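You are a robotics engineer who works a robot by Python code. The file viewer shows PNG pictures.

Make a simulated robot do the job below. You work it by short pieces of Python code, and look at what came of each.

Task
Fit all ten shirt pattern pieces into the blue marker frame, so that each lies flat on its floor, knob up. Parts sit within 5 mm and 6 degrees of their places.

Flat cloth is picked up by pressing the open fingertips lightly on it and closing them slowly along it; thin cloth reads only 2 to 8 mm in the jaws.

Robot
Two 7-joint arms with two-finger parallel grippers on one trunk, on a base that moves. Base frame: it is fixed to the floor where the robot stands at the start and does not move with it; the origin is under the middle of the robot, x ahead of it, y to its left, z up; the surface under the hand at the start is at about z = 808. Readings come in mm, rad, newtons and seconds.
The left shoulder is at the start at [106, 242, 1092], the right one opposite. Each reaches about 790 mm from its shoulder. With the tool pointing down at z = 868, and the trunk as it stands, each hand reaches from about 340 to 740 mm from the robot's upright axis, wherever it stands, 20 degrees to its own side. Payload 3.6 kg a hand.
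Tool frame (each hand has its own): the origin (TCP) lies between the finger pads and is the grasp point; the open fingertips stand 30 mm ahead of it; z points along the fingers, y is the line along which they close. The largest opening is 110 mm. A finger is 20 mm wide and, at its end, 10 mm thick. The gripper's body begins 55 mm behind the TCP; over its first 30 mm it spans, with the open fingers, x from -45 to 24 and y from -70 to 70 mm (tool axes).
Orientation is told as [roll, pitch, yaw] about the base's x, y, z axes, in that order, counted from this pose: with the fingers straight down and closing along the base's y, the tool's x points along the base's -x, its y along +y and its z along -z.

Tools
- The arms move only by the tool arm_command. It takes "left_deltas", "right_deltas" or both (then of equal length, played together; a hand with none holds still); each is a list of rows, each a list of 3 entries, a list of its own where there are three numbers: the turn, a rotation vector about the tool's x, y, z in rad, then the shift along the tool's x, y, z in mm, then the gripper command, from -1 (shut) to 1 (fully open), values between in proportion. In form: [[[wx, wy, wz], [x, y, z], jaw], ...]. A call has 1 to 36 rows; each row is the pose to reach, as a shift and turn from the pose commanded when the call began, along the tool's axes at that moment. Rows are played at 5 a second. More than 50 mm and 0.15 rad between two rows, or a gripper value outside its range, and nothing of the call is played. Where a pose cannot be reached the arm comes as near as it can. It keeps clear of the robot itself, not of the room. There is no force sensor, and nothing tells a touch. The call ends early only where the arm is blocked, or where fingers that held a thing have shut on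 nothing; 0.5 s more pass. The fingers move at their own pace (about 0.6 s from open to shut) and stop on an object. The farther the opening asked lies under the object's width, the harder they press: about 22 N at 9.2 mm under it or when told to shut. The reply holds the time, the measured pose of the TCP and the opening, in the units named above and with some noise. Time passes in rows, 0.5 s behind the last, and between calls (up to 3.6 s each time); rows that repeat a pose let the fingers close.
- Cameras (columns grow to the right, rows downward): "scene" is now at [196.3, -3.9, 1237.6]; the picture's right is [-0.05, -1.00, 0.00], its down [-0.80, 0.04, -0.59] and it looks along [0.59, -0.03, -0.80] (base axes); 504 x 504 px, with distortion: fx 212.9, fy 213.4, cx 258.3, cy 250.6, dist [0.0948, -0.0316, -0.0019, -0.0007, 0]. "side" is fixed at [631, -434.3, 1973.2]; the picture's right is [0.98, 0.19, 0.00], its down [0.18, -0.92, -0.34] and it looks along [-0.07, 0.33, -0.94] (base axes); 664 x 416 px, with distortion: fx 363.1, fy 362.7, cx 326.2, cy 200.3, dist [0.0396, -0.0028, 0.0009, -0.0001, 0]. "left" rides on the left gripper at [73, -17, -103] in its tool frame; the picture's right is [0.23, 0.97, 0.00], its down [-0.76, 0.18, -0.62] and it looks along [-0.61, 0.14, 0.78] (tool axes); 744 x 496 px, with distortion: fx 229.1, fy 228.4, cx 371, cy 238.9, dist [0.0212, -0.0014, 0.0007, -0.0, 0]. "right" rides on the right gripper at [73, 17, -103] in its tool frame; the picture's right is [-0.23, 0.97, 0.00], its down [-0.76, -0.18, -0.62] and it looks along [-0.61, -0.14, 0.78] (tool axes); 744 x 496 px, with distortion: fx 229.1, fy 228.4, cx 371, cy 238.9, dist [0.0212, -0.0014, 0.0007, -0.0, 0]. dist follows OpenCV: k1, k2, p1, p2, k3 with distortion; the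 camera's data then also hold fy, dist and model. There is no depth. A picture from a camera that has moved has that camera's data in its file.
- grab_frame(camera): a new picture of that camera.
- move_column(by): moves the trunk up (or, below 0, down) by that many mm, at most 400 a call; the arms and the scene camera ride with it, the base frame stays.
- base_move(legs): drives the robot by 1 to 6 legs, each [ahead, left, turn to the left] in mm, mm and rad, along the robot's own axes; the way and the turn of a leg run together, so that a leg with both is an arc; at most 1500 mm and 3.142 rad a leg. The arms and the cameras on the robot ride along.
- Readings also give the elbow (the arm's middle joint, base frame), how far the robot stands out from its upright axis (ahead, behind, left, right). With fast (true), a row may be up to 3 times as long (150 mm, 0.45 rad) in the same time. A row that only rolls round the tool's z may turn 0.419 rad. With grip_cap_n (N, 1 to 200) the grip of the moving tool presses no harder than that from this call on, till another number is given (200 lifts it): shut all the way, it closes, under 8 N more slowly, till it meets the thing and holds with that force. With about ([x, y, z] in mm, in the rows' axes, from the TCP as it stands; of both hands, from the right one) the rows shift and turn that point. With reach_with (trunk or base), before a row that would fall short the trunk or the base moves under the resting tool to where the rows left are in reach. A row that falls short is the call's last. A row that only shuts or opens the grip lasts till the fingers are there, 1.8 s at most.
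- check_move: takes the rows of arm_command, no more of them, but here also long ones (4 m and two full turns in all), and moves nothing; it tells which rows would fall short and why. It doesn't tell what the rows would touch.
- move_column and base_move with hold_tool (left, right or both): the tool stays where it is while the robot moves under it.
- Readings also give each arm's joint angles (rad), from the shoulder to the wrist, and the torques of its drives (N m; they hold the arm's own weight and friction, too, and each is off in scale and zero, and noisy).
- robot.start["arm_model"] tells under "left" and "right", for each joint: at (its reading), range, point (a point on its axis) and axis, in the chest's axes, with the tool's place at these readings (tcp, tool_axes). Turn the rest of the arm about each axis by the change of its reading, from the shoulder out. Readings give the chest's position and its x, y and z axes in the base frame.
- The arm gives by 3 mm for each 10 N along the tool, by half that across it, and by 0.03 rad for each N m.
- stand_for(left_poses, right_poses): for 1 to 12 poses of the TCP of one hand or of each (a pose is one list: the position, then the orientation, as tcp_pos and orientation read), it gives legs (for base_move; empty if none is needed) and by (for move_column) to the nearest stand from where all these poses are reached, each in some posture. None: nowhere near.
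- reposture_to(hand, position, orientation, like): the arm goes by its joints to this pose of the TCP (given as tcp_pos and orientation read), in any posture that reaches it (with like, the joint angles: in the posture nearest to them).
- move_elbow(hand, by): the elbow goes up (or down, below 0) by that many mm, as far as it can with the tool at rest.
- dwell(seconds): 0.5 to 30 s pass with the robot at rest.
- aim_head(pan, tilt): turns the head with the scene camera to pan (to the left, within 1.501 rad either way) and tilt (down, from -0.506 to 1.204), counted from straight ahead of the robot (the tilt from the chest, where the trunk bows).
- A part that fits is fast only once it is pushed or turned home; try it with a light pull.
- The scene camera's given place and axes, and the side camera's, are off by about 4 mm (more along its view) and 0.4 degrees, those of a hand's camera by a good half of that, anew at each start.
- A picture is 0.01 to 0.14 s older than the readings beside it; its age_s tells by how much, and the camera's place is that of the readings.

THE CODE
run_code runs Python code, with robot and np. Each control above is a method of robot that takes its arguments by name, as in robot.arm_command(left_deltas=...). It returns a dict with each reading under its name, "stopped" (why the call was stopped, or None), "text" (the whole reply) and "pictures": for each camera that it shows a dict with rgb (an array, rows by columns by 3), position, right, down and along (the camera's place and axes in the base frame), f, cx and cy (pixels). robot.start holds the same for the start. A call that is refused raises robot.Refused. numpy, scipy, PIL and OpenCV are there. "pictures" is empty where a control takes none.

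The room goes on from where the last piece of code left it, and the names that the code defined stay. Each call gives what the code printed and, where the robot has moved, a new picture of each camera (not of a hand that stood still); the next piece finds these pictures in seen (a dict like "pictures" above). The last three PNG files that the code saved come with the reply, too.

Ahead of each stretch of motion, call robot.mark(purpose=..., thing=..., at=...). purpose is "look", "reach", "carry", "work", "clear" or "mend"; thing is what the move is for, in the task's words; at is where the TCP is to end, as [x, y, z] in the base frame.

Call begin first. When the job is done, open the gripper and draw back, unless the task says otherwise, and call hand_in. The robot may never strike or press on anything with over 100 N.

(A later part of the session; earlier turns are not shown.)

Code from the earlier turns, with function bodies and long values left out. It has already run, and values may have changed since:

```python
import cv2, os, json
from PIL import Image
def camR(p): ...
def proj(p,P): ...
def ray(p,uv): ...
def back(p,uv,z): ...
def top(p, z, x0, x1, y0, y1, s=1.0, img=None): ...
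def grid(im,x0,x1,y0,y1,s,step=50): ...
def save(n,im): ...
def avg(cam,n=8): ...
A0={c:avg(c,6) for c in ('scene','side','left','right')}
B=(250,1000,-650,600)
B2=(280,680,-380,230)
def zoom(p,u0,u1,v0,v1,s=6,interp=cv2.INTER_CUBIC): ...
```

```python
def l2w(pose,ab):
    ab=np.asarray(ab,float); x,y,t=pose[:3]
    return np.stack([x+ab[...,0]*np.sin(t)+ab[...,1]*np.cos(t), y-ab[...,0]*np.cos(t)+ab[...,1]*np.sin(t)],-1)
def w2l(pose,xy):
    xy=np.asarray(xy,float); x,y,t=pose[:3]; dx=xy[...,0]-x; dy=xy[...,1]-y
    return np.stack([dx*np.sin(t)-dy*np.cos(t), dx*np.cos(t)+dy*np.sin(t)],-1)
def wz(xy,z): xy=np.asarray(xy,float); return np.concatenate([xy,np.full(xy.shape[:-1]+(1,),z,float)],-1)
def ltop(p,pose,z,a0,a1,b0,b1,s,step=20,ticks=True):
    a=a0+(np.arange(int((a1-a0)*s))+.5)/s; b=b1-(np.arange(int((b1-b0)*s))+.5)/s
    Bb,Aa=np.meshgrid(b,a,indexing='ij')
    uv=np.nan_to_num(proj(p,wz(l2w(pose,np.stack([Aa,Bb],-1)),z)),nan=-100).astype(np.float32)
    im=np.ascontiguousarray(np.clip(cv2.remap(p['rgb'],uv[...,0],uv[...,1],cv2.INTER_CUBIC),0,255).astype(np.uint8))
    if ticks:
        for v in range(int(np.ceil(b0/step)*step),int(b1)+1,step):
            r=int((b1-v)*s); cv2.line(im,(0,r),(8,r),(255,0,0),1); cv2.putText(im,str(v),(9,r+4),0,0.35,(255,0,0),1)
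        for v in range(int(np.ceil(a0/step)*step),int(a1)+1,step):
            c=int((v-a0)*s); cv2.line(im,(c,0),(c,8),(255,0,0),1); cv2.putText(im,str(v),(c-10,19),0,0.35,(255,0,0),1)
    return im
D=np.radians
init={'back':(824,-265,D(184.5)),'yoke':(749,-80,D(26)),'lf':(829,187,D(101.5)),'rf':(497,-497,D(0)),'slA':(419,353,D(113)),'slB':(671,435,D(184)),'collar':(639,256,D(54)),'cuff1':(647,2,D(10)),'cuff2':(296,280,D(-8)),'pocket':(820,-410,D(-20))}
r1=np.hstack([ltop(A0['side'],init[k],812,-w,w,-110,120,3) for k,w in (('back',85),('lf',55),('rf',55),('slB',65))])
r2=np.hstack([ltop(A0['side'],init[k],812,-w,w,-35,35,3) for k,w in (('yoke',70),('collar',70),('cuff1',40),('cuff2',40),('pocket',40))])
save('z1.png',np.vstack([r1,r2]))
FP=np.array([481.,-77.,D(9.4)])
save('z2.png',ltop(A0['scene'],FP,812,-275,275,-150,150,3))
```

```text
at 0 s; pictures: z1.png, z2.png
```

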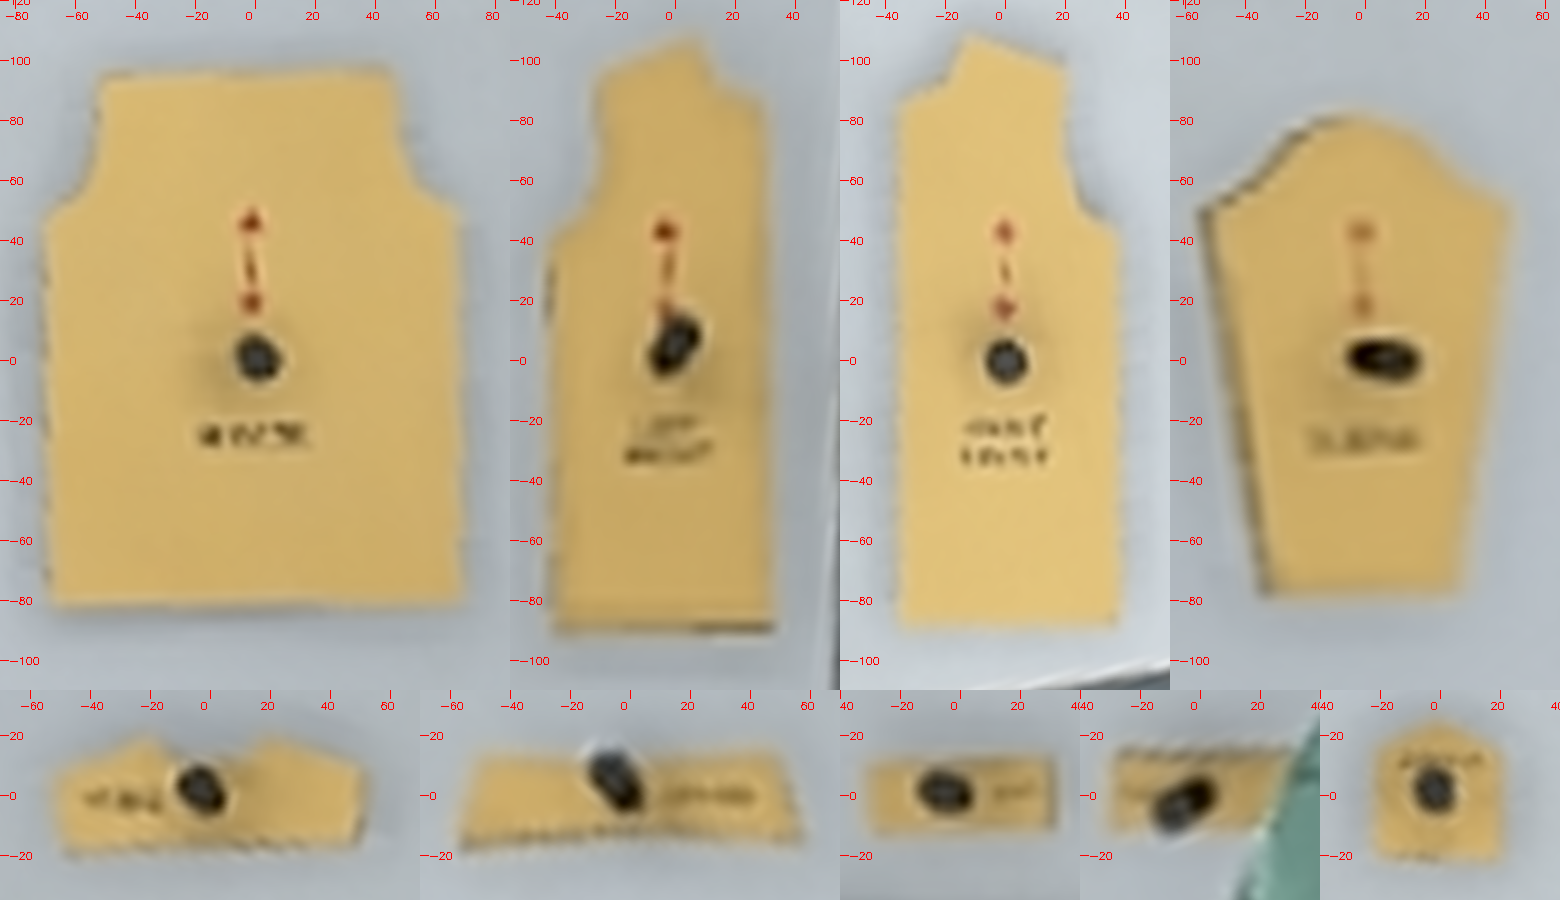

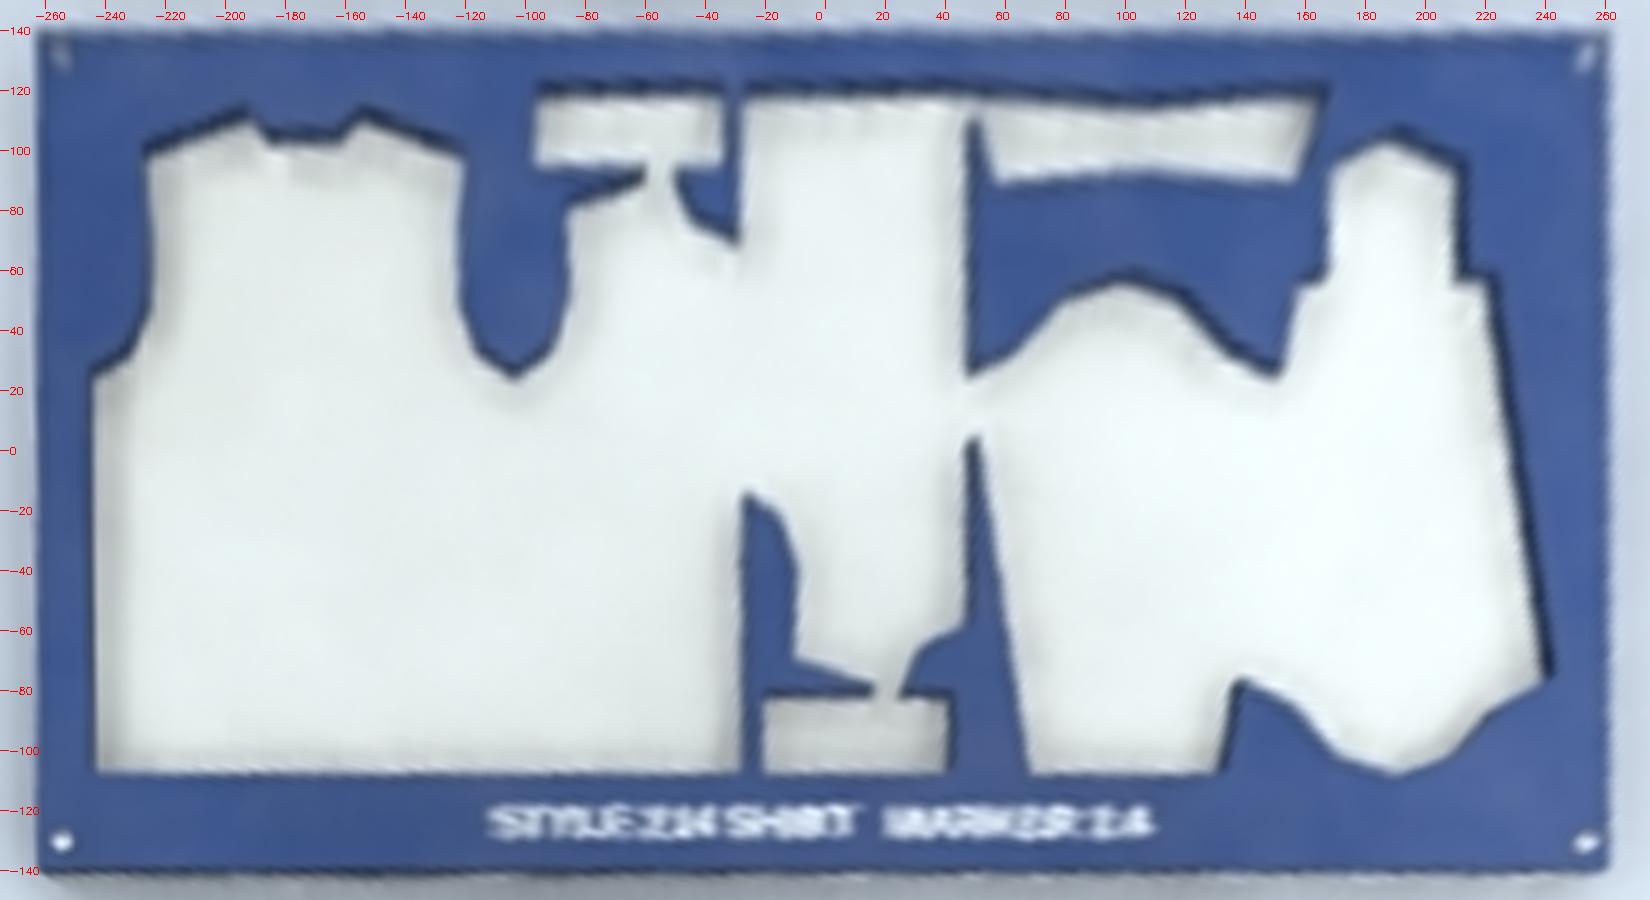

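```python
save('z1.png',zoom(A0['side'],60,340,0,300,4))
save('z2.png',zoom(A0['scene'],0,504,280,504,3))
save('z3.png',zoom(A0['right'],0,500,0,250,3))
def P(x,y,z=848,yaw=0): return [x,y,z,0,0,yaw]
for nm,kw in dict(
 back=dict(right_poses=[P(825,-263),P(428,91)]),
 pocket=dict(right_poses=[P(822,-405),P(591,-251)]),
 lf=dict(left_poses=[P(830,192),P(453,-15)]),
 slB=dict(left_poses=[P(675,440),P(489,-268)]),
 slA=dict(left_poses=[P(422,358),P(470,-180)]),
 cuff2=dict(left_poses=[P(302,284),P(390,-102)]),
 far=dict(left_poses=[P(830,192),P(453,-15),P(675,440),P(489,-268),P(642,260),P(603,-165)],right_poses=[P(825,-263),P(428,91),P(822,-405),P(591,-251),P(750,-77),P(543,110)]),
).items():
    r=robot.stand_for(**kw); print(nm,r['text'])
for i in range(4):
    r=robot.grab_frame(camera='left'); print(r['text'][:200].replace('\n',' | '), r['pictures']['left']['position'], r['pictures']['left']['along'])
```

```text
back legs: [[150.0, -75.0, 0.0], [0.0, 0.0, 0.524]]
by: 0.0
pocket legs: [[150.0, -150.0, 0.0], [0.0, 0.0, 0.524]]
by: 0.0
lf legs: [[150.0, 150.0, 0.0], [0.0, 0.0, -1.047]]
by: 100.0
slB legs: [[75.0, 0.0, 0.0], [0.0, 0.0, -0.524]]
by: 0.0
slA legs: [[0.0, -150.0, 0.0]]
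by: 0.0
cuff2 legs: [[-75.0, -75.0, 0.0]]
by: 0.0
far legs: None
by: None
taken [ 402.4  261.1 1202.8] [ 0.6068  0.1413 -0.7822]
taken [ 402.4  261.1 1202.8] [ 0.6068  0.1413 -0.7822]
taken [ 402.4  261.1 1202.8] [ 0.6068  0.1413 -0.7822]
taken [ 402.4  261.1 1202.8] [ 0.6068  0.1413 -0.7822]
at 0 s; pictures: scene, side, z1.png, z2.png, z3.png
```

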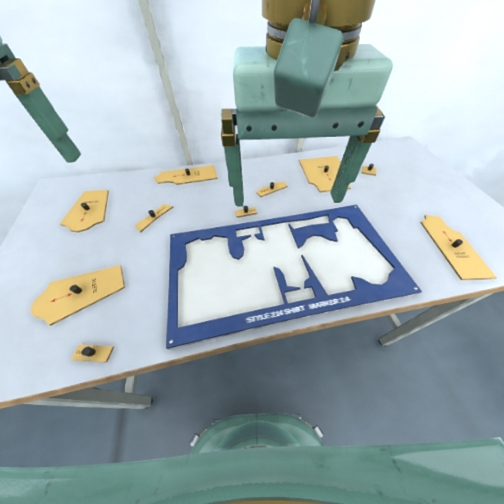

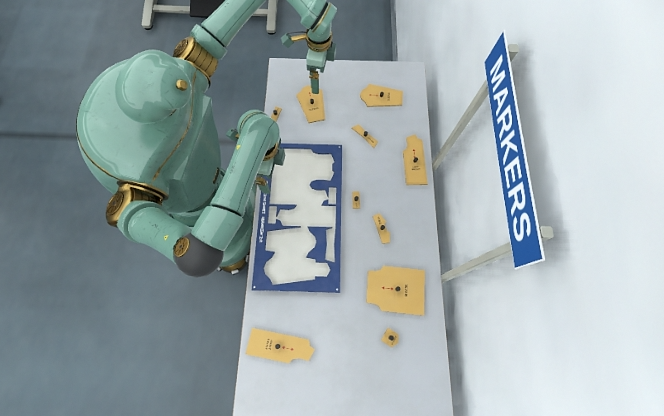

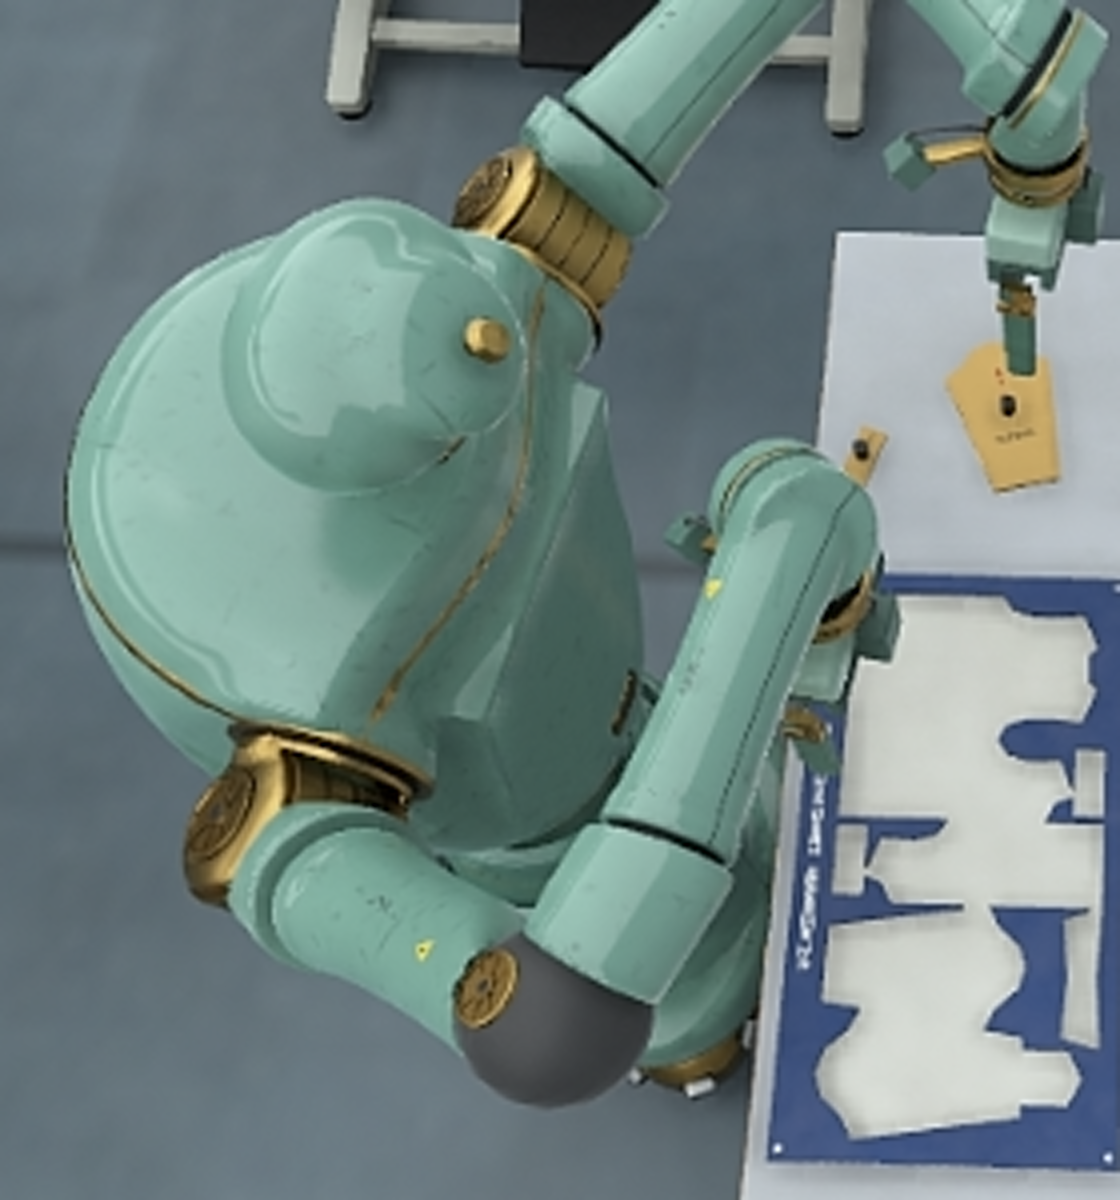

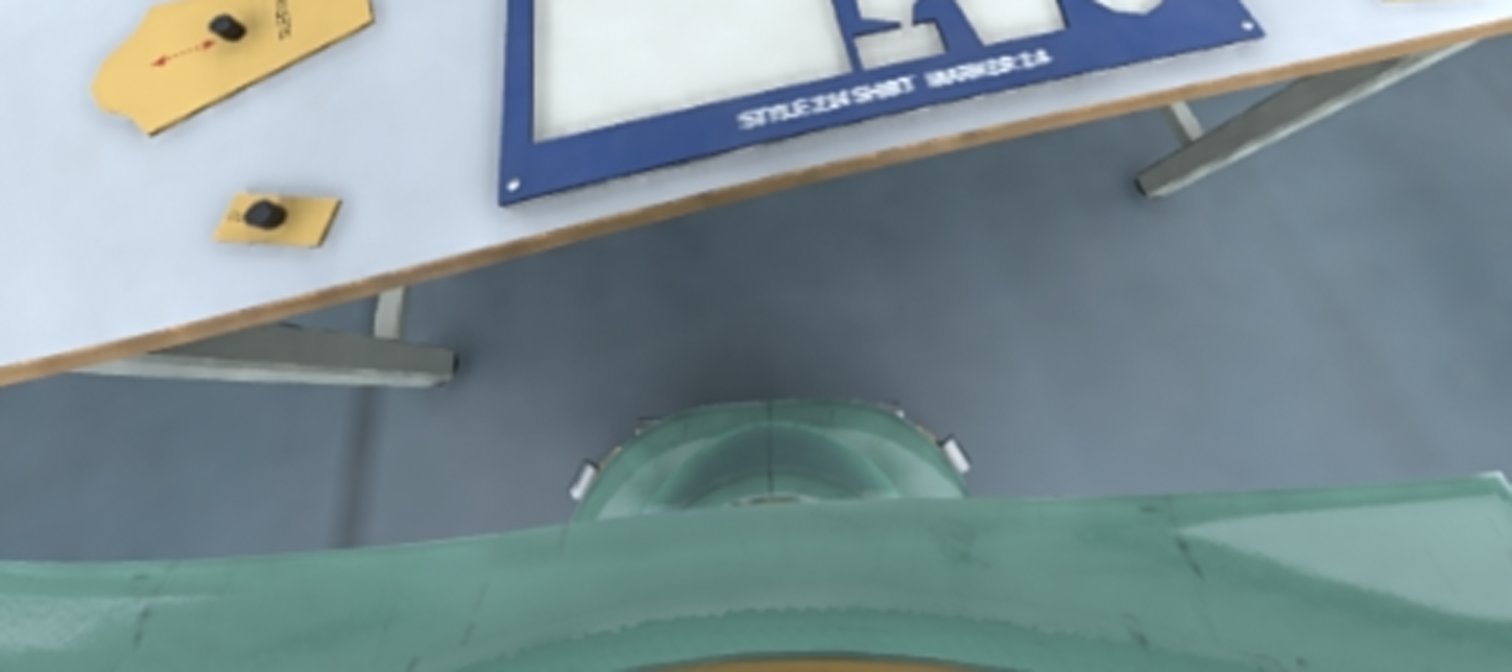

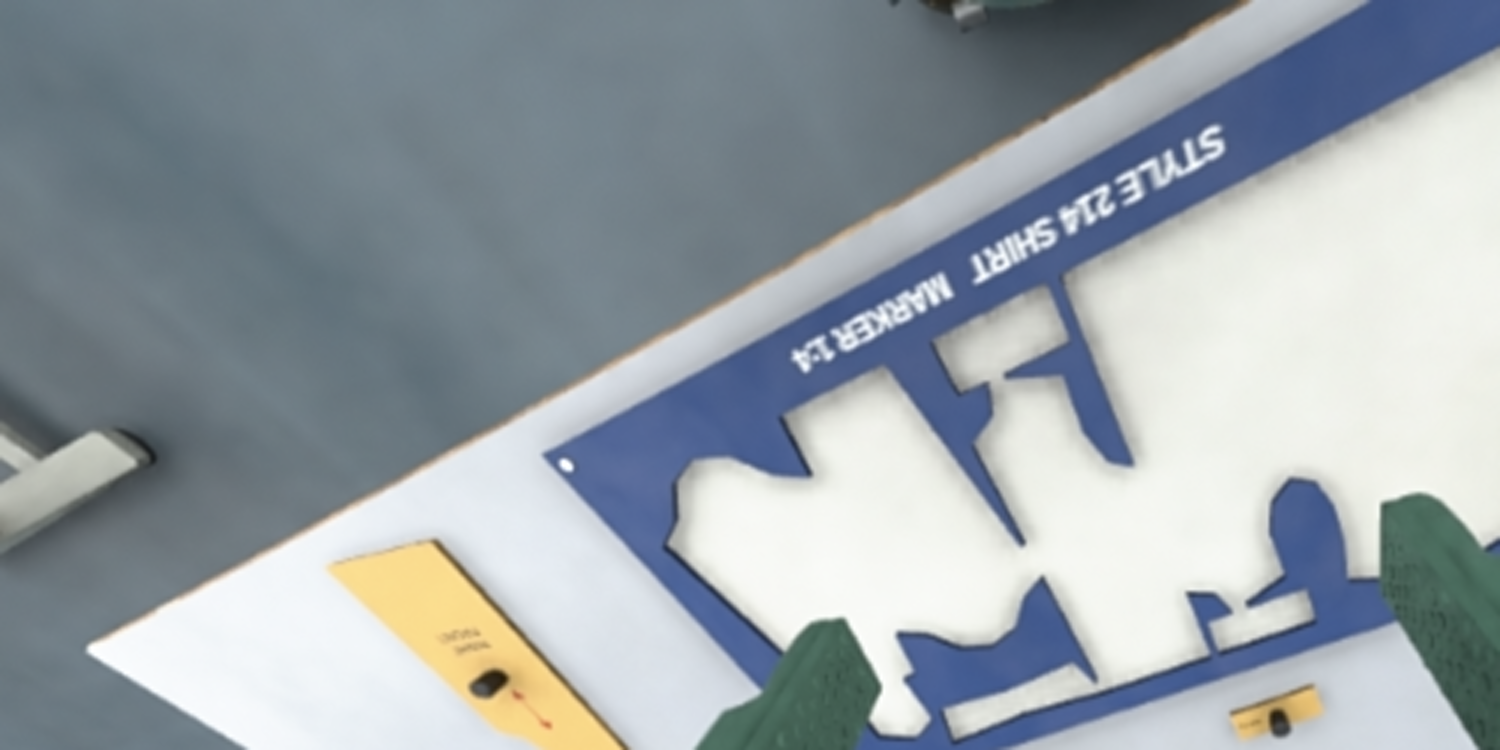

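```python
from scipy.spatial.transform import Rotation as Rot
from scipy.optimize import least_squares
from scipy.ndimage import map_coordinates
def sym(half,apex_top=None,apex_bot=None):
    h=np.array(half,float).reshape(-1,2); m=h[::-1]*[-1,1]
    L=[h]+([[[0,apex_top]]] if apex_top is not None else [])+[m]+([[[0,apex_bot]]] if apex_bot is not None else [])
    return np.vstack(L)
SH={'back':np.array([68.5,-81, 68.5,49, 56,56, 50.5,72, 49,96.]),
    'front':np.array([-35.5,-88.5, 37,-88.5, 37,42, 25,49.5, 19.5,68, 20.5,97, -12,107.5, -19,93, -35.5,86.]),
    'sleeve':np.array([30.5,-78, 51,51, 34,60, 19,75.5, 82.]),
    'yoke':np.array([49.5,-18, 51,8, 20,19, 12,11.]),
    'collar':np.array([49,-15, 57,15, 10.5,-10.5]),
    'cuff':np.array([30.,12.]),
    'pocket':np.array([20,-20, 20,15, 24.])}
KIND={'back':'back','lf':'front','rf':'front','slA':'sleeve','slB':'sleeve','yoke':'yoke','collar':'collar','cuff1':'cuff','cuff2':'cuff','pocket':'pocket'}
def poly(n,sh=None):
    k=KIND[n]; q=(sh or SH)[k]
    if k in('back','yoke'): return sym(q)
    if k=='front':
        P_=q.reshape(-1,2); return P_ if n=='rf' else P_[::-1]*[-1,1]
    if k in('sleeve','pocket'): return sym(q[:-1],q[-1])
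    if k=='collar': return sym(q[:4],q[4],q[5])
    if k=='cuff': return sym([q[0],-q[1],q[0],q[1]])
# opening, CCW
OPEN=np.array([[-244,-107.5],[-28,-107.5],[-28,-15],[-26,-14],[-15,-21],[-9,-39],[-10,-70],[16,-78],[16,-80.5],[-21,-80.5],[-21,-107.5],[42,-107.5],[42,-80.5],[25,-80.5],[31,-66],[47.5,-58.5],[47.5,4.5],[50.5,4.5],[68,-107.5],[132.5,-107.5],[137.5,-76.5],[155,-85],[170,-101],[190,-108],[209,-101],[224,-86],[242.5,-76],[222.5,58],[212,58],[212,96],[190.5,106.5],[168,96],[168,58],[157,58],[152,26],[135,35],[120,51],[100,58.5],[80,52],[64,35],[47.5,26],[47.5,111],[51,111],[57,89],[107,93],[157,89],[167,122],[107,117.5],[47.5,122],[-28,122],[-28,69],[-44,78],[-51,94.5],[-34,94.5],[-34,122],[-97,122],[-97,94.5],[-60,94.5],[-60,92],[-86,84],[-85,52],[-91,33],[-103.5,25],[-116,33],[-122,50],[-122.5,72],[-120,100],[-153,113],[-162,105],[-185,105],[-194,113],[-227,100],[-225,72],[-226,48],[-232,33],[-244,25]],float)
OUT=np.array([262.,140.])
def outer(o): return sym([o[0],-o[1],o[0],o[1]])
M=dict(cam={c:np.zeros(6) for c in('scene','side','left','right')},fp=FP.copy(),zf=np.array([815.]),zp=np.array([812.]),sh={k:v.copy() for k,v in SH.items()},open=OPEN*0.993,out=OUT*0.993,pose={k:np.array(v,float) for k,v in init.items()})
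M['pose']['collar'][2]+=np.pi
def corr(p,d,dv=None):
    q=dict(p); R=camR(p); pos=np.asarray(p['position'],float)+d[:3]@R
    R2=Rot.from_rotvec(d[3:]).as_matrix().T@R
    if dv is not None:
        pos=pos+dv[:3]; R2=R2@Rot.from_rotvec(dv[3:]).as_matrix().T
    q['position']=pos; q['right'],q['down'],q['along']=R2
    return q
def edge_meas(p,Pw,z,kind,rng=4.0,spacing=3.0,marg=2.0,inpoly=None):
    """Pw: polygon in world xy with the material on the left of each edge. returns rows (edge,t,u,v,wallvis)"""
    img=p['rgb']; n=len(Pw); E=[];T=[]
    for i in range(n):
        a,b=Pw[i],Pw[(i+1)%n]
        ts=np.linspace(0,1,60); uv=proj(p,wz(a+(b-a)*ts[:,None],z))
        seg=np.linalg.norm(np.diff(uv,axis=0),axis=1); seg=np.nan_to_num(np.minimum(seg,60)); cum=np.r_[0,np.cumsum(seg)]
        L=cum[-1]
        if L<2*marg+0.3: continue
        k=max(1,int((L-2*marg)/spacing)+1)
        ss=np.linspace(marg,L-marg,k) if k>1 else np.array([L/2])
        T+=list(np.interp(ss,cum,ts)); E+=[i]*k
    if not E: return np.zeros((0,5))
    E=np.array(E);T=np.array(T); a=Pw[E]; b=Pw[(E+1)%n]; X=a+(b-a)*T[:,None]
    d=(b-a)/np.linalg.norm(b-a,axis=1,keepdims=True); no=np.stack([d[:,1],-d[:,0]],-1)
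    uv=proj(p,wz(X,z)); ut=proj(p,wz(X+d*.2,z))-uv; un=proj(p,wz(X+no*.2,z))-uv
    ut/=np.linalg.norm(ut,axis=1,keepdims=True); N=np.stack([ut[:,1],-ut[:,0]],-1); N*=np.sign((N*un).sum(1))[:,None]
    wall=((proj(p,wz(X,z-4))-uv)*N).sum(1)
    H,W=img.shape[:2]; out=[]
    s=np.arange(-rng-3,rng+9.01,0.25)
    ok=np.isfinite(uv).all(1)&(uv[:,0]>6)&(uv[:,0]<W-7)&(uv[:,1]>6)&(uv[:,1]<H-7)&np.isfinite(wall)
    idx=np.where(ok)[0]
    if len(idx)==0: return np.zeros((0,5))
    pr=0
    for o in(-0.8,0,0.8):
        pts=uv[idx,None,:]+s[None,:,None]*N[idx,None,:]+o*ut[idx,None,:]
        pr=pr+np.stack([map_coordinates(img[...,c],[pts[...,1],pts[...,0]],order=1,mode='nearest') for c in range(3)],-1)/3
    for j,c in zip(idx,pr):
        sm=c.sum(1)+1
        if kind=='y': good=((c[:,0]-c[:,2])/sm>0.13)&(c[:,0]>150)&(c[:,0]>c[:,1])
        else: good=((c[:,2]-c[:,0])/sm>0.17)&((c[:,2]-c[:,1])/sm>0.11)&(c[:,2]>85)
        tr=np.where(good[:-1]&~good[1:]&(np.abs(s[:-1])<=rng+.5))[0]
        if len(tr)==0: continue
        k=tr[np.argmin(np.abs(s[tr]))]
        if k<10 or not good[k-9:k+1].all(): continue
        ct=c[k-9:k-5].mean(0)
        w=max(wall[j],0)
        if w>2.6:
            cw=c[k+5:k+8].mean(0); v=ct-cw
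            if np.linalg.norm(v)<35 or cw.sum()>ct.sum(): continue
            f=(c-cw)@v/(v@v)
        else:
            k2=k+int((w+2)*4)
            if k2+3>len(s): continue
            cb=c[k2:k2+3].mean(0)
            if (cb[1]-cb[0]>0.06*cb.sum() and cb[1]>cb[2]) or cb.sum()<170: continue  # gripper or knob
            if w>0.15:
                cw=ct*(0.38 if kind=='y' else 0.35)
                v=ct-cw; e=cb-cw; v=v-e*(v@e)/(e@e)
                if np.linalg.norm(v)<18: continue
                f=(c-cw)@v/(v@v)
            else:
                v=ct-cb
                if np.linalg.norm(v)<45: continue
                f=(c-cb)@v/(v@v)
        cr=np.where((f[:-1]>=.5)&(f[1:]<.5))[0]; cr=cr[np.abs(cr-k)<=7]
        if len(cr)==0: continue
        m=cr[np.argmin(np.abs(cr-k))]; s0=s[m]+.25*(f[m]-.5)/(f[m]-f[m+1])
        out.append([E[j],T[j],*(uv[j]+s0*N[j]),wall[j]])
    return np.array(out).reshape(-1,5)
def edge_res(p,P3,m):
    E=m[:,0].astype(int); a=P3[E]; b=P3[(E+1)%len(P3)]; X=a+(b-a)*m[:,1:2]
    d=(b-a)/np.linalg.norm(b-a,axis=1,keepdims=True)
    U=proj(p,np.stack([X,X+d*.2])); uv=U[0]; ut=U[1]-uv; ut/=np.linalg.norm(ut,axis=1,keepdims=True)
    e=m[:,2:4]-uv
    return np.nan_to_num(e[:,1]*ut[:,0]-e[:,0]*ut[:,1])
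def objpoly(M,o):
    if o=='open': return wz(l2w(M['fp'],M['open'].reshape(-1,2)[::-1]),M['zf'][0]),'b'
    if o=='out': return wz(l2w(M['fp'],outer(M['out'])),M['zf'][0]),'b'
    return wz(l2w(M['pose'][o],poly(o,M['sh'])),M['zp'][0]),'y'
ALLP=list(init)
VIEWS=[dict(p=A0[c],cam=c,objs=['open','out']+ALLP,dv=np.zeros(6)) for c in('scene','side','left','right')]
def vcam(M,v): return corr(v['p'],M['cam'][v['cam']],v['dv'])
def measure(v,rng):
    p=vcam(M,v); v['m']={}
    for o in v['objs']:
        P3,k=objpoly(M,o); m=edge_meas(p,P3[:,:2],P3[0,2],k,rng)
        if len(m)>=3: v['m'][o]=m
def overlay(v,s=2,crop=None):
    p=vcam(M,v); im=np.ascontiguousarray(np.clip(cv2.resize(p['rgb'],None,fx=s,fy=s,interpolation=cv2.INTER_CUBIC),0,255).astype(np.uint8))
    for o in v['objs']:
        P3,k=objpoly(M,o); drawpoly(im,p,P3,s)
        for r in v.get('m',{}).get(o,[]): cv2.circle(im,(int((r[2]+.5)*s),int((r[3]+.5)*s)),1,(0,200,0),-1)
    if crop: im=im[crop[2]*s:crop[3]*s,crop[0]*s:crop[1]*s]
    return im
def drawpoly(im,p,P3,s,col=(255,0,0)):
    Q=np.vstack([P3[i]+(P3[(i+1)%len(P3)]-P3[i])*np.linspace(0,1,12)[:,None] for i in range(len(P3))])
    uv=proj(p,Q); uv=((uv+.5)*s-.5)*16
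    for a,b in zip(uv[:-1],uv[1:]):
        if np.isfinite(a).all() and np.isfinite(b).all(): cv2.line(im,tuple(int(x) for x in a),tuple(int(x) for x in b),col,1,cv2.LINE_AA,4)
for v in VIEWS:
    measure(v,5); print(v['cam'],{o:len(m) for o,m in v['m'].items()})
save('z1.png',overlay(VIEWS[0],3,(0,504,140,380)))
```

```text
scene {'open': 245, 'out': 213, 'back': 30, 'yoke': 14, 'lf': 36, 'rf': 61, 'slA': 73, 'slB': 38, 'collar': 22, 'cuff1': 10, 'cuff2': 25, 'pocket': 7}
side {'open': 119, 'out': 104, 'back': 59, 'yoke': 16, 'lf': 36, 'rf': 50, 'slA': 27, 'slB': 32, 'collar': 16, 'cuff1': 9, 'cuff2': 5, 'pocket': 14}
left {'open': 330, 'out': 156, 'back': 83, 'yoke': 11, 'lf': 28, 'slA': 28, 'slB': 47, 'collar': 31, 'cuff1': 19}
right {'open': 339, 'out': 258, 'back': 8, 'yoke': 8, 'rf': 80, 'slA': 89, 'slB': 76, 'collar': 27, 'cuff1': 18}
at 0 s; pictures: z1.png
```

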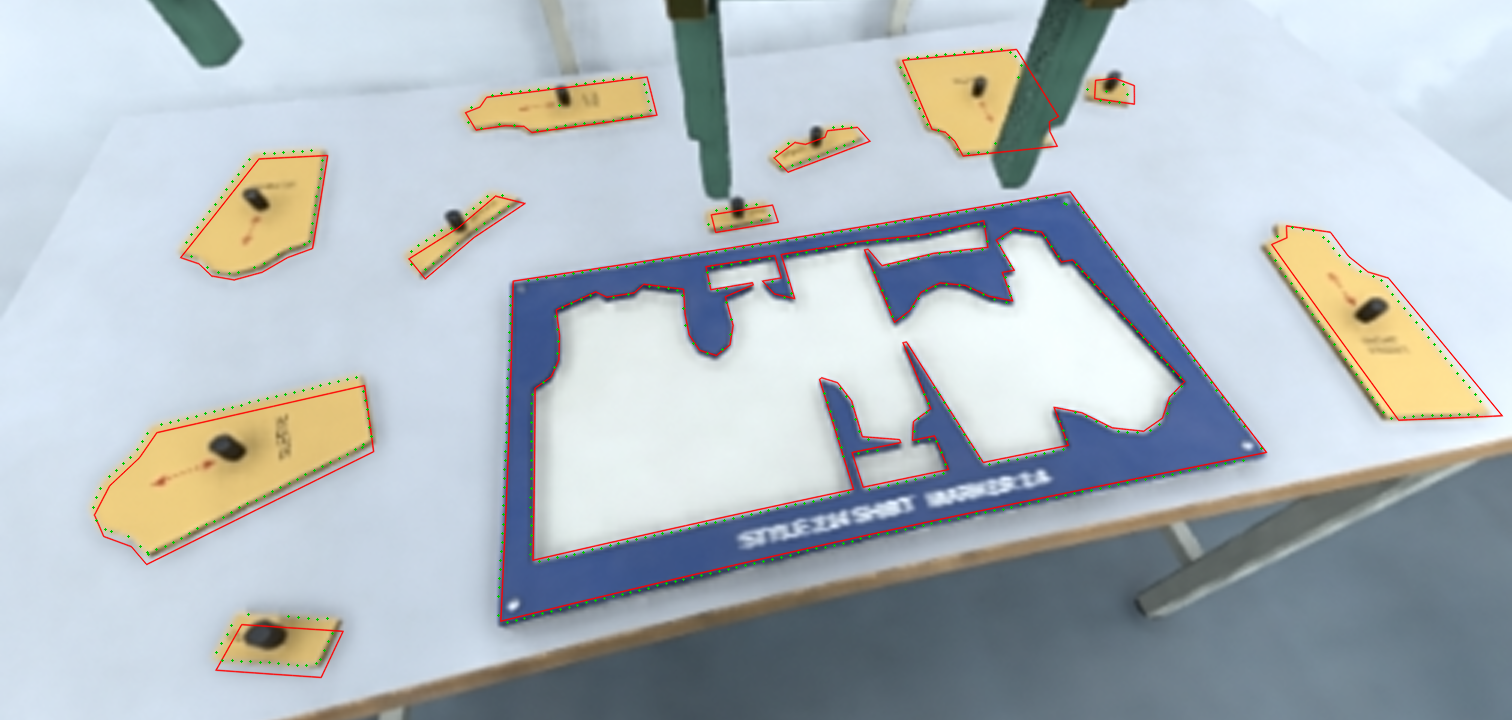

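```python
PR={};PRI={}
def addp(k,v,sig,mean=None):
    v=np.array(v,float).ravel(); PR[k]=v.copy(); PRI[k]=((v if mean is None else np.array(mean,float)).copy(),np.broadcast_to(np.array(sig,float),v.shape).copy())
for c in('scene','side'): addp('cam_'+c,np.zeros(6),[3,3,5,.006,.006,.006])
for c in('left','right'): addp('cam_'+c,np.zeros(6),[1.7,1.7,2.7,.0035,.0035,.0035])
addp('fp',FP,[30,30,.2]); addp('zf',[815],5); addp('zp',[812],5); addp('zq',[815],5)
addp('open',OPEN*.993,1.5); addp('out',OUT*.993,5)
for k,v in SH.items(): addp('sh_'+k,v,2.0); addp('kn_'+k,[0,0],[3 if k=='front' else .01,.01 if k=='cuff' else 3])
addp('knob',[6.5,20],[2,5])
for n in ALLP: addp('p0_'+n,M['pose'][n],[30,30,.3])
def piece3(n,pk,ab,h=0.):
    q=PR[pk]; ab=np.asarray(ab,float)
    if len(q)==3: return wz(l2w(q,ab),PR['zp' if pk.startswith('p0') else 'zq'][0]+h)
    X=wz(l2w(q,ab-h*q[4:6]),q[3]+h); X[...,2]+=ab@q[4:6]; return X
def ppoly(n): return poly(n,{KIND[n]:PR['sh_'+KIND[n]]})
def opoly(o,pk):
    if o=='open': return wz(l2w(PR[pk],PR['open'].reshape(-1,2)[::-1]),PR['zf'][0]),'b'
    if o=='out': return wz(l2w(PR[pk],outer(PR['out'])),PR['zf'][0]),'b'
    return piece3(o,pk,ppoly(o)),'y'
def deps(v,o,knob=False):
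    pk=v['objs'][o]; d=['cam_'+v['cam'],v['dv'],pk]
    if o in('open','out'): return d+['zf',o]
    d+=['kn_'+KIND[o],'knob'] if knob else ['sh_'+KIND[o]]
    if len(PR[pk])==3: d.append('zp' if pk.startswith('p0') else 'zq')
    return d
def vcam(v): return corr(v['p'],PR['cam_'+v['cam']],PR[v['dv']])
ANG=np.linspace(0,2*np.pi,48,endpoint=False); CIRC=np.stack([np.cos(ANG),np.sin(ANG)],-1); DIRS=CIRC[::4]
def knob_uv(p,o,pk):
    ab=PR['kn_'+KIND[o]]+CIRC*PR['knob'][0]
    return proj(p,np.vstack([piece3(o,pk,ab),piece3(o,pk,ab,PR['knob'][1])]))
def knob_meas(p,o,pk):
    uv=knob_uv(p,o,pk)
    if not np.isfinite(uv).all(): return None
    H,W=p['rgb'].shape[:2]; u0,v0=np.floor(uv.min(0)-6).astype(int); u1,v1=np.ceil(uv.max(0)+7).astype(int)
    if u0<0 or v0<0 or u1>W or v1>H: return None
    s=6; c=cv2.resize(p['rgb'][v0:v1,u0:u1].astype(np.float32),None,fx=s,fy=s,interpolation=cv2.INTER_LINEAR)
    hi=np.percentile(c[...,0],65); m=(c[...,0]<(hi*.92+42)/2).astype(np.uint8)
    r=max(3,int((uv.max(0)-uv.min(0)).min()*s*.35))|1
    m=cv2.morphologyEx(m,cv2.MORPH_OPEN,cv2.getStructuringElement(cv2.MORPH_ELLIPSE,(r,r)))
    nl,lab=cv2.connectedComponents(m); cc=((uv.mean(0)-[u0,v0]+.5)*s).astype(int); l=lab[cc[1],cc[0]]
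    if l==0: return None
    ys,xs=np.where(lab==l)
    if xs.min()==0 or ys.min()==0 or xs.max()==m.shape[1]-1 or ys.max()==m.shape[0]-1: return None
    pts=(np.stack([xs,ys],-1)+.5)/s-.5+[u0,v0]
    return (pts@DIRS.T).max(0)+.5/s
def knob_res(p,o,pk,m): return np.nan_to_num((knob_uv(p,o,pk)@DIRS.T).max(0)-m)
CUR={n:'p0_'+n for n in ALLP}; CUR['open']=CUR['out']='fp'
VIEWS=[]
def addview(p,cam,objs=None,tag='',sig=(.4,.0008)):
    k='dv%d'%len(VIEWS); addp(k,np.zeros(6),[sig[0]]*3+[sig[1]]*3 if cam!='side' else [.01]*3+[1e-5]*3)
    p=dict(p); p['rgb']=np.asarray(p['rgb'],np.float32)
    v=dict(p=p,cam=cam,objs=dict(CUR) if objs is None else objs,dv=k,tag=tag,m={},k={}); VIEWS.append(v); return v
def measure(v,rng):
    p=vcam(v); v['m']={}; v['k']={}
    for o,pk in v['objs'].items():
        if pk is None: continue
        P3,k=opoly(o,pk); m=edge_meas(p,P3[:,:2],P3[:,2].mean(),k,rng)
        if len(m)>=3: v['m'][o]=m
        if k=='y' and len(PR[pk])==3 and len(m)>=3:
            km=knob_meas(p,o,pk)
            if km is not None and np.abs(knob_res(p,o,pk,km)).max()<rng+1.5: v['k'][o]=km
def solve(views,free=None,iters=4,verbose=False):
    blocks=[]
    for v in views:
        for o,m in v['m'].items():
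            sg=np.where((m[:,4]>.15)&(m[:,4]<2.6),.6,.35)*np.sqrt(1+np.bincount(m[:,0].astype(int))[m[:,0].astype(int)]/6)*(1.3 if v['cam'] in('scene','side') else 1)
            blocks.append((lambda v=v,o=o,m=m:edge_res(vcam(v),opoly(o,v['objs'][o])[0],m),deps(v,o),sg))
        for o,m in v['k'].items():
            blocks.append((lambda v=v,o=o,m=m:knob_res(vcam(v),o,v['objs'][o],m),deps(v,o,True),np.full(len(m),.9)))
    keys=[]
    for f,d,s in blocks:
        for k in d:
            if k not in keys and (free is None or free(k)): keys.append(k)
    off={};n=0
    for k in keys: off[k]=n; n+=len(PR[k])
    for it in range(iters):
        H=np.zeros((n,n)); g=np.zeros(n); allr=[]
        for f,d,sg in blocks:
            r=f(); allr.append(r); idx=[];J=[]
            for k in d:
                if k not in off: continue
                for i in range(len(PR[k])):
                    e=1e-5; PR[k][i]+=e; J.append((f()-r)/e); PR[k][i]-=e; idx.append(off[k]+i)
            if not idx: continue
            J=np.array(J).T; cs=[3,1.5,.8][it] if (it<3 and iters>3) else .6
            w=1/(1+(r/cs)**2)/sg**2
            H[np.ix_(idx,idx)]+=J.T@(J*w[:,None]); g[idx]+=J.T@(w*r)
        for k in keys:
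            mu,s=PRI[k]; i=np.arange(off[k],off[k]+len(mu)); H[i,i]+=1/s**2; g[i]+=(PR[k]-mu)/s**2
        dx=-np.linalg.solve(H,g)
        for k in keys: PR[k]+=dx[off[k]:off[k]+len(PR[k])]
    r=np.concatenate(allr)
    if verbose: print('n',len(r),'mad',np.median(np.abs(r))*1.48)
    sd=np.sqrt(np.diag(np.linalg.inv(H)))
    return {k:sd[off[k]:off[k]+len(PR[k])] for k in keys}
for c in('scene','side','left','right'): addview(A0[c],c,tag='start')
import time; t=time.time()
for rng,fr in((5,lambda k:not k.startswith(('sh_','open','kn'))),(3,None),(2,None)):
    for v in VIEWS: measure(v,rng)
    SD=solve(VIEWS,fr,4,True)
print(time.time()-t)
np.set_printoptions(precision=2,suppress=True,linewidth=170)
def show(SD,pre=('cam','fp','z','out','sh','kn','p0')):
    for k in sorted(SD):
        if k.startswith(pre):
            sc=np.ones(len(PR[k]))
            if k.startswith(('cam','dv')): sc[3:]=1000
            if k.startswith(('p0','p1','fp','h')): sc[2]=180/np.pi
            if k.startswith('h'): sc[4:]=180/np.pi
            print(k,PR[k]*sc,'+-',SD[k]*sc if len(sc)<7 else '')
show(SD)
```

```text
n 3161 mad 0.2944476968978695
n 3459 mad 0.14954323703247416
n 3465 mad 0.14997121507720895
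3.9529407024383545
cam_left [-0.57 -1.5  -5.34 -1.99  0.83  2.85] +- [1.18 1.19 1.6  1.37 1.59 1.75]
cam_right [ 1.48  0.46  2.56 -2.33 -6.53 -1.93] +- [1.14 1.15 1.57 1.41 1.56 1.72]
cam_scene [ 1.01  0.04  1.78 -0.76  2.01 -3.1 ] +- [1.27 1.24 1.62 1.31 1.69 1.82]
cam_side [ 2.   -0.75 -5.42 -1.24  5.35 -1.18] +- [2.36 2.1  1.92 1.64 1.93 2.16]
fp [478.74 -78.5    9.51] +- [1.41 1.18 0.12]
kn_back [-0.    1.81] +- [0.01 1.15]
kn_collar [ 0.   -0.47] +- [0.01 1.08]
kn_cuff [-0.  0.] +- [0.01 0.01]
kn_front [0.35 0.58] +- [0.66 0.88]
kn_pocket [-0.    0.67] +- [0.01 1.44]
kn_sleeve [0.   0.98] +- [0.01 0.91]
kn_yoke [ 0.   -1.25] +- [0.01 1.13]
knob [ 5.46 18.02] +- [0.15 0.38]
out [259.94 137.88] +- [0.36 0.21]
p0_back [ 834.52 -264.96  185.45] +- [1.92 1.57 0.26]
p0_collar [647.41 261.48 234.75] +- [1.61 1.56 0.39]
p0_cuff1 [656.     6.18  12.05] +- [1.45 1.29 0.8 ]
p0_cuff2 [303.38 284.61  -7.8 ] +- [1.49 1.3  1.16]
p0_lf [836.83 191.61 102.19] +- [1.7  1.72 0.61]
p0_pocket [ 830.77 -409.96  -20.59] +- [2.13 1.72 2.22]
p0_rf [ 504.48 -498.54    0.21] +- [1.92 1.53 0.54]
p0_slA [427.29 358.36 114.66] +- [1.54 1.54 0.21]
p0_slB [680.45 441.27 184.97] +- [1.87 1.53 0.3 ]
p0_yoke [759.05 -76.99  27.32] +- [1.76 1.5  0.54]
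sh_back [ 69.41 -82.27  69.46  48.58  56.63  55.85  50.9   72.21  49.31  96.78] +- 
sh_collar [ 49.35 -14.77  58.19  14.7   11.56 -11.32] +- [0.55 1.06 0.64 1.17 1.14 1.08]
sh_cuff [29.91 12.19] +- [0.26 0.22]
sh_front [-35.35 -89.12  38.22 -89.38  38.28  41.88  25.82  50.11  19.77  68.23  21.06  97.2  -12.06 108.35 -19.15  92.81 -35.6   85.71] +- 
sh_pocket [ 21.17 -20.85  20.42  14.73  24.87] +- [0.84 1.35 0.82 1.51 1.57]
sh_sleeve [ 31.54 -79.83  51.27  50.82  33.56  59.82  18.7   76.5   82.71] +- 
sh_yoke [ 49.33 -17.5   52.35   7.2   19.58  18.96  11.69  11.94] +- 
zf [814.97] +- [1.46]
zp [805.9] +- [1.49]
at 0 s; pictures: none, as the robot has not moved
```

```python
def sdist(P_,poly_):
    # signed distance of points to polygon (positive outside)
    a=poly_; b=np.roll(poly_,-1,0); d=b-a
    t=np.clip(((P_[:,None]-a)*d).sum(-1)/(d*d).sum(-1),0,1)
    dist=np.linalg.norm(P_[:,None]-(a+t[...,None]*d),axis=-1).min(1)
    y=P_[:,None,1]; c=((a[:,1]>y)!=(b[:,1]>y))&(P_[:,None,0]<a[:,0]+(y-a[:,1])*d[:,0]/np.where(d[:,1]==0,1e-9,d[:,1]))
    return np.where(c.sum(1)%2==1,-dist,dist)
def dens(P_,step=2.):
    return np.vstack([P_[i]+(P_[(i+1)%len(P_)]-P_[i])*np.linspace(0,1,max(2,int(np.linalg.norm(P_[(i+1)%len(P_)]-P_[i])/step)),endpoint=False)[:,None] for i in range(len(P_))])
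def inF(ab,q):
    c,s=np.cos(q[2]),np.sin(q[2]); return np.asarray(ab)@np.array([[c,s],[-s,c]])+q[:2]
LAY={'back':[-172,-23,0],'yoke':[-172,92,0],'lf':[-64,-16,0],'rf':[10,30,np.pi],'cuff1':[-65,107,0],'cuff2':[10,-93,0],'slA':[99,-26,0],'slB':[188,-23,np.pi],'collar':[106,105,0],'pocket':[188,79,0]}
LAY={k:np.array(v,float) for k,v in LAY.items()}
from scipy.optimize import minimize
def gaps(n,q,others):
    X=inF(dens(ppoly(n)),q); g={'frame':-sdist(X,PR['open'].reshape(-1,2))}
    for m,qm in others.items():
        if m!=n and np.linalg.norm(qm[:2]-q[:2])<190: g[m]=sdist(X,inF(ppoly(m),qm))
    return g
def layout(names=None,rounds=4,fixed={}):
    for r in range(rounds):
        for n in names or LAY:
            oth={**LAY,**fixed}
            def cost(x):
                g=gaps(n,np.r_[x,LAY[n][2]],oth); return np.log(sum(np.exp(-v/.6).sum() for v in g.values()))
            LAY[n][:2]=minimize(cost,LAY[n][:2],method='BFGS').x
    for n in names or LAY:
        print(n,LAY[n][:2],{k:round(v.min(),1) for k,v in gaps(n,LAY[n],{**LAY,**fixed}).items() if v.min()<5})
layout()
def f2w(q): return np.r_[l2w(PR['fp'],q[:2]),PR['fp'][2]+q[2]]
def draw_layout(v,s=3,lay=None,box=(-275,275,-150,150),z=None):
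    im=ltop(vcam(v),PR['fp'],PR['zf'][0] if z is None else z,*box,s)
    def dp(P_,col): cv2.polylines(im,[np.round((np.stack([(P_[:,0]-box[0])*s,(box[3]-P_[:,1])*s],-1)-.5)*16).astype(np.int32)],True,col,1,cv2.LINE_AA,4)
    dp(PR['open'].reshape(-1,2),(0,255,0))
    for n,q in (LAY if lay is None else lay).items(): dp(inF(ppoly(n),q),(255,0,0))
    return im
save('z1.png',draw_layout(VIEWS[0]))
```

```text
back [-171.89  -23.44] {'frame': np.float64(0.2), 'yoke': np.float64(0.7), 'lf': np.float64(0.9)}
yoke [-172.1   91.5] {'frame': np.float64(0.3), 'back': np.float64(0.7)}
lf [-63.23 -16.3 ] {'frame': np.float64(-0.2), 'back': np.float64(0.9), 'rf': np.float64(1.0), 'cuff1': np.float64(2.5)}
rf [11.63 29.74] {'frame': np.float64(0.5), 'lf': np.float64(1.0), 'cuff2': np.float64(2.2), 'slA': np.float64(1.6), 'collar': np.float64(1.7)}
cuff1 [-64.65 106.76] {'frame': np.float64(0.6), 'lf': np.float64(2.5)}
cuff2 [ 10.77 -93.04] {'frame': np.float64(1.1), 'rf': np.float64(2.3)}
slA [ 99.88 -25.79] {'frame': np.float64(0.7), 'rf': np.float64(1.5), 'slB': np.float64(1.2)}
slB [188.72 -23.  ] {'frame': np.float64(0.7), 'slA': np.float64(1.2), 'pocket': np.float64(1.4)}
collar [106.85 104.36] {'frame': np.float64(0.2), 'rf': np.float64(1.7)}
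pocket [188.9   79.06] {'frame': np.float64(0.5), 'slB': np.float64(1.4)}
at 0 s; pictures: z1.png
```

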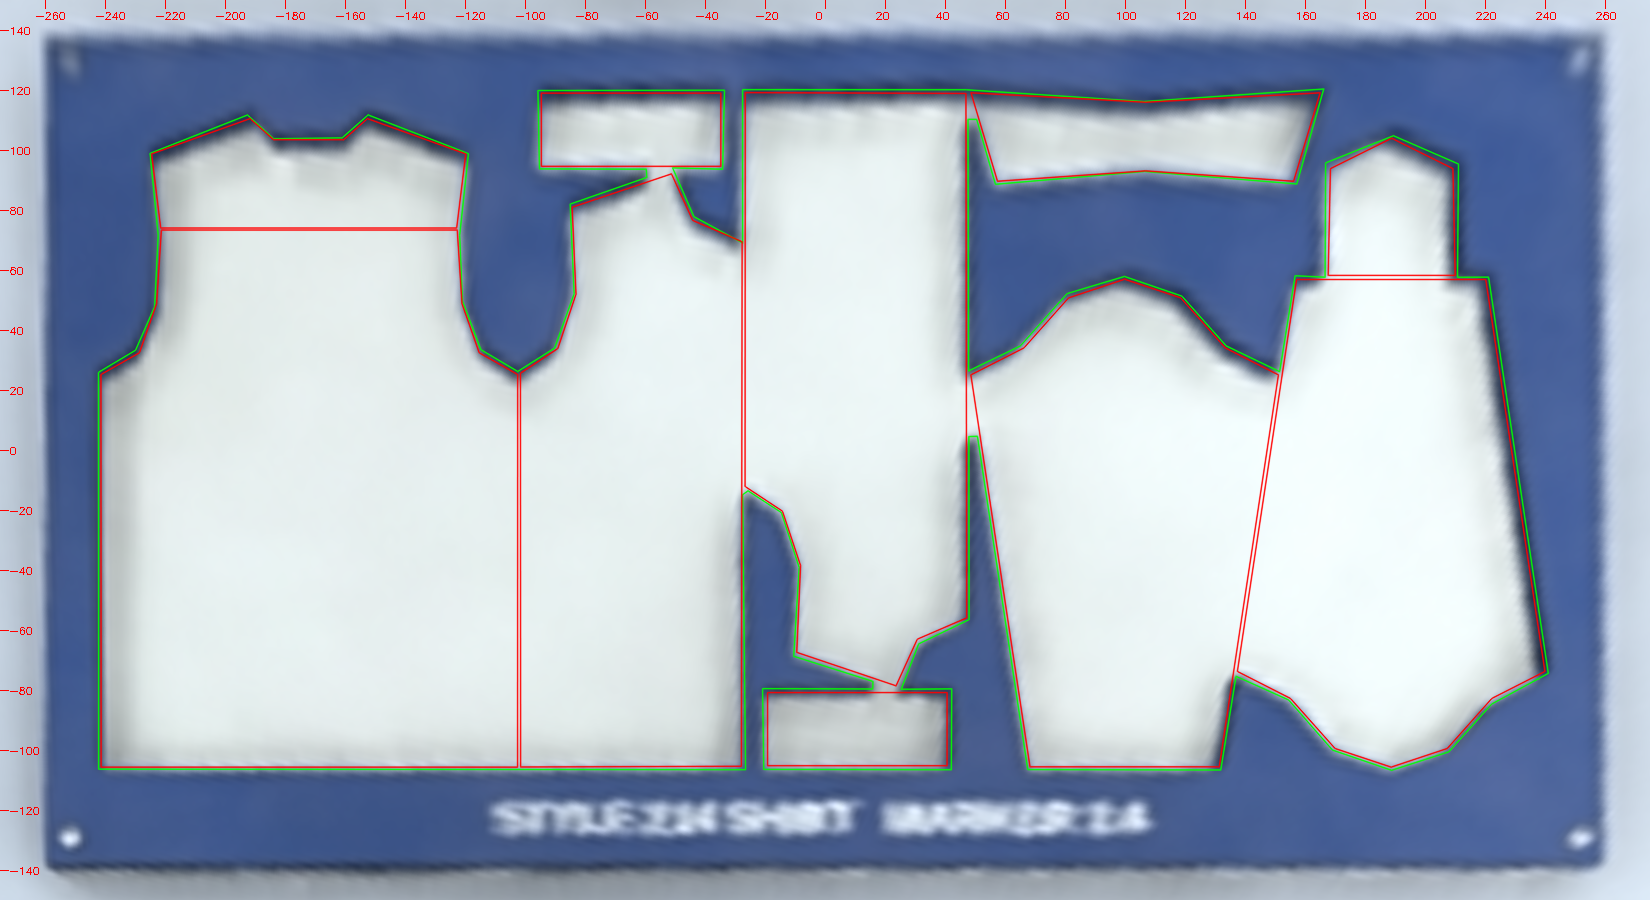

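```python
AM=robot.start['arm_model']
CH0=np.array(robot.start['chest position']); CA0=np.array(robot.start['chest axes']).T
def rv(a,t):
    K=np.array([[0,-a[2],a[1]],[a[2],0,-a[0]],[-a[1],a[0],0]]); return np.eye(3)+np.sin(t)*K+(1-np.cos(t))*K@K
AMn={h:dict(at=np.array(AM[h]['at']),rg=np.array(AM[h]['range']),pt=np.array(AM[h]['point']),ax=np.array(AM[h]['axis'])/np.linalg.norm(AM[h]['axis'],axis=1,keepdims=True),tcp=np.array(AM[h]['tcp']),R=np.array(AM[h]['tool_axes']).T) for h in('left','right')}
def fk(h,q):
    m=AMn[h]; R=CA0.copy(); t=CH0.copy(); pts=[];axs=[]
    for i in range(7):
        pts.append(R@m['pt'][i]+t); axs.append(R@m['ax'][i])
        Ri=rv(m['ax'][i],q[i]-m['at'][i]); t=t+R@(m['pt'][i]-Ri@m['pt'][i]); R=R@Ri
    return R@m['tcp']+t,R@m['R'],np.array(pts),np.array(axs)
R0=np.diag([-1.,1,-1])
def Rof(o): return Rot.from_euler('xyz',o).as_matrix()@R0
def oof(R): return Rot.from_matrix(R@R0).as_euler('xyz')
def Rz(t): return rv([0,0,1],t)
for h in AMn:
    p,R,pts,ax=fk(h,AMn[h]['at']); print(h,p,oof(R),pts[3],pts[5])
def ik(h,p,R,q,n=60,k=.15):
    q=np.array(q,float); rg=AMn[h]['rg']
    for i in range(n):
        p_,R_,pts,ax=fk(h,q); e=np.r_[(p-p_)/300,Rot.from_matrix(R@R_.T).as_rotvec()]
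        J=np.vstack([np.cross(ax,p_-pts).T/300,ax.T]); Ji=J.T@np.linalg.inv(J@J.T+1e-3*np.eye(6))
        gq=np.exp(-(q-rg[:,0])/.25)-np.exp(-(rg[:,1]-q)/.25)
        dq=Ji@e+(np.eye(7)-Ji@J)@gq*k*(i<n-8); dq*=min(1,.4/np.abs(dq).max()); q=np.clip(q+dq,rg[:,0],rg[:,1])
    p_,R_,pts,ax=fk(h,q)
    return q,np.linalg.norm(p-p_)+300*Rot.from_matrix(R@R_.T).magnitude(),pts
print('left arm, robot frame; j7 at yaw 0 / margin of j1..6')
ys=list(range(500,-351,-100))
print('    ',*['%10d'%y for y in ys])
for x in range(700,199,-50):
    row=[]
    for y in ys:
        q,e,pts=ik('left',np.array([x,y,842.]),Rof([0,0,-0.0]),AMn['left']['at']); rg=AMn['left']['rg']
        mg=np.minimum(q-rg[:,0],rg[:,1]-q)[:6]
        row.append('%4.1f/%.2f%d'%(q[6],mg.min(),mg.argmin()+1) if e<1 else '    --    ')
    print(x,*row)
```

```text
left [ 474.51  277.11 1102.61] [-0. -0.  0.] [ 280.64  474.52 1207.06] [ 474.38  277.13 1292.62]
right [ 407.51  -52.39 1086.27] [-0.  0.  0.] [ 357.88 -336.58 1252.4 ] [ 407.6   -52.47 1276.32]
left arm, robot frame; j7 at yaw 0 / margin of j1..6
            500        400        300        200        100          0       -100       -200       -300
700     --         --      0.7/0.344  0.9/0.394     --         --         --         --         --    
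650     --      0.8/0.824  1.0/0.875  1.2/0.822  1.3/0.582  1.2/0.192     --         --         --    
600  0.6/0.845  0.9/0.845  1.2/0.845  1.4/0.845  1.5/0.732  1.6/0.432     --         --         --    
550  0.7/0.815  1.0/0.835  1.3/0.845  1.5/0.845  1.7/0.832  1.8/0.542  1.7/0.192     --         --    
500  0.7/0.815  1.1/0.764  1.4/0.644  1.7/0.634  1.8/0.734  1.9/0.602  1.9/0.282     --         --    
450  0.8/0.794  1.1/0.564  1.5/0.434  1.8/0.424  2.0/0.534  2.1/0.632  2.1/0.322     --         --    
400  0.8/0.614  1.2/0.374  1.6/0.244  1.9/0.234  2.1/0.344  2.2/0.564  2.3/0.322     --         --    
350  0.8/0.464  1.2/0.214  1.6/0.064  2.1/0.054  2.3/0.174  2.4/0.414  2.4/0.292     --         --    
300  0.8/0.334  1.2/0.064     --         --      2.5/0.024  2.6/0.284  2.6/0.242     --         --    
250  0.7/0.234     --         --         --         --      2.7/0.174  2.7/0.152     --         --    
200  0.6/0.154     --         --         --         --      2.9/0.094  2.8/0.032     --         --
at 0 s; pictures: none, as the robot has not moved
```

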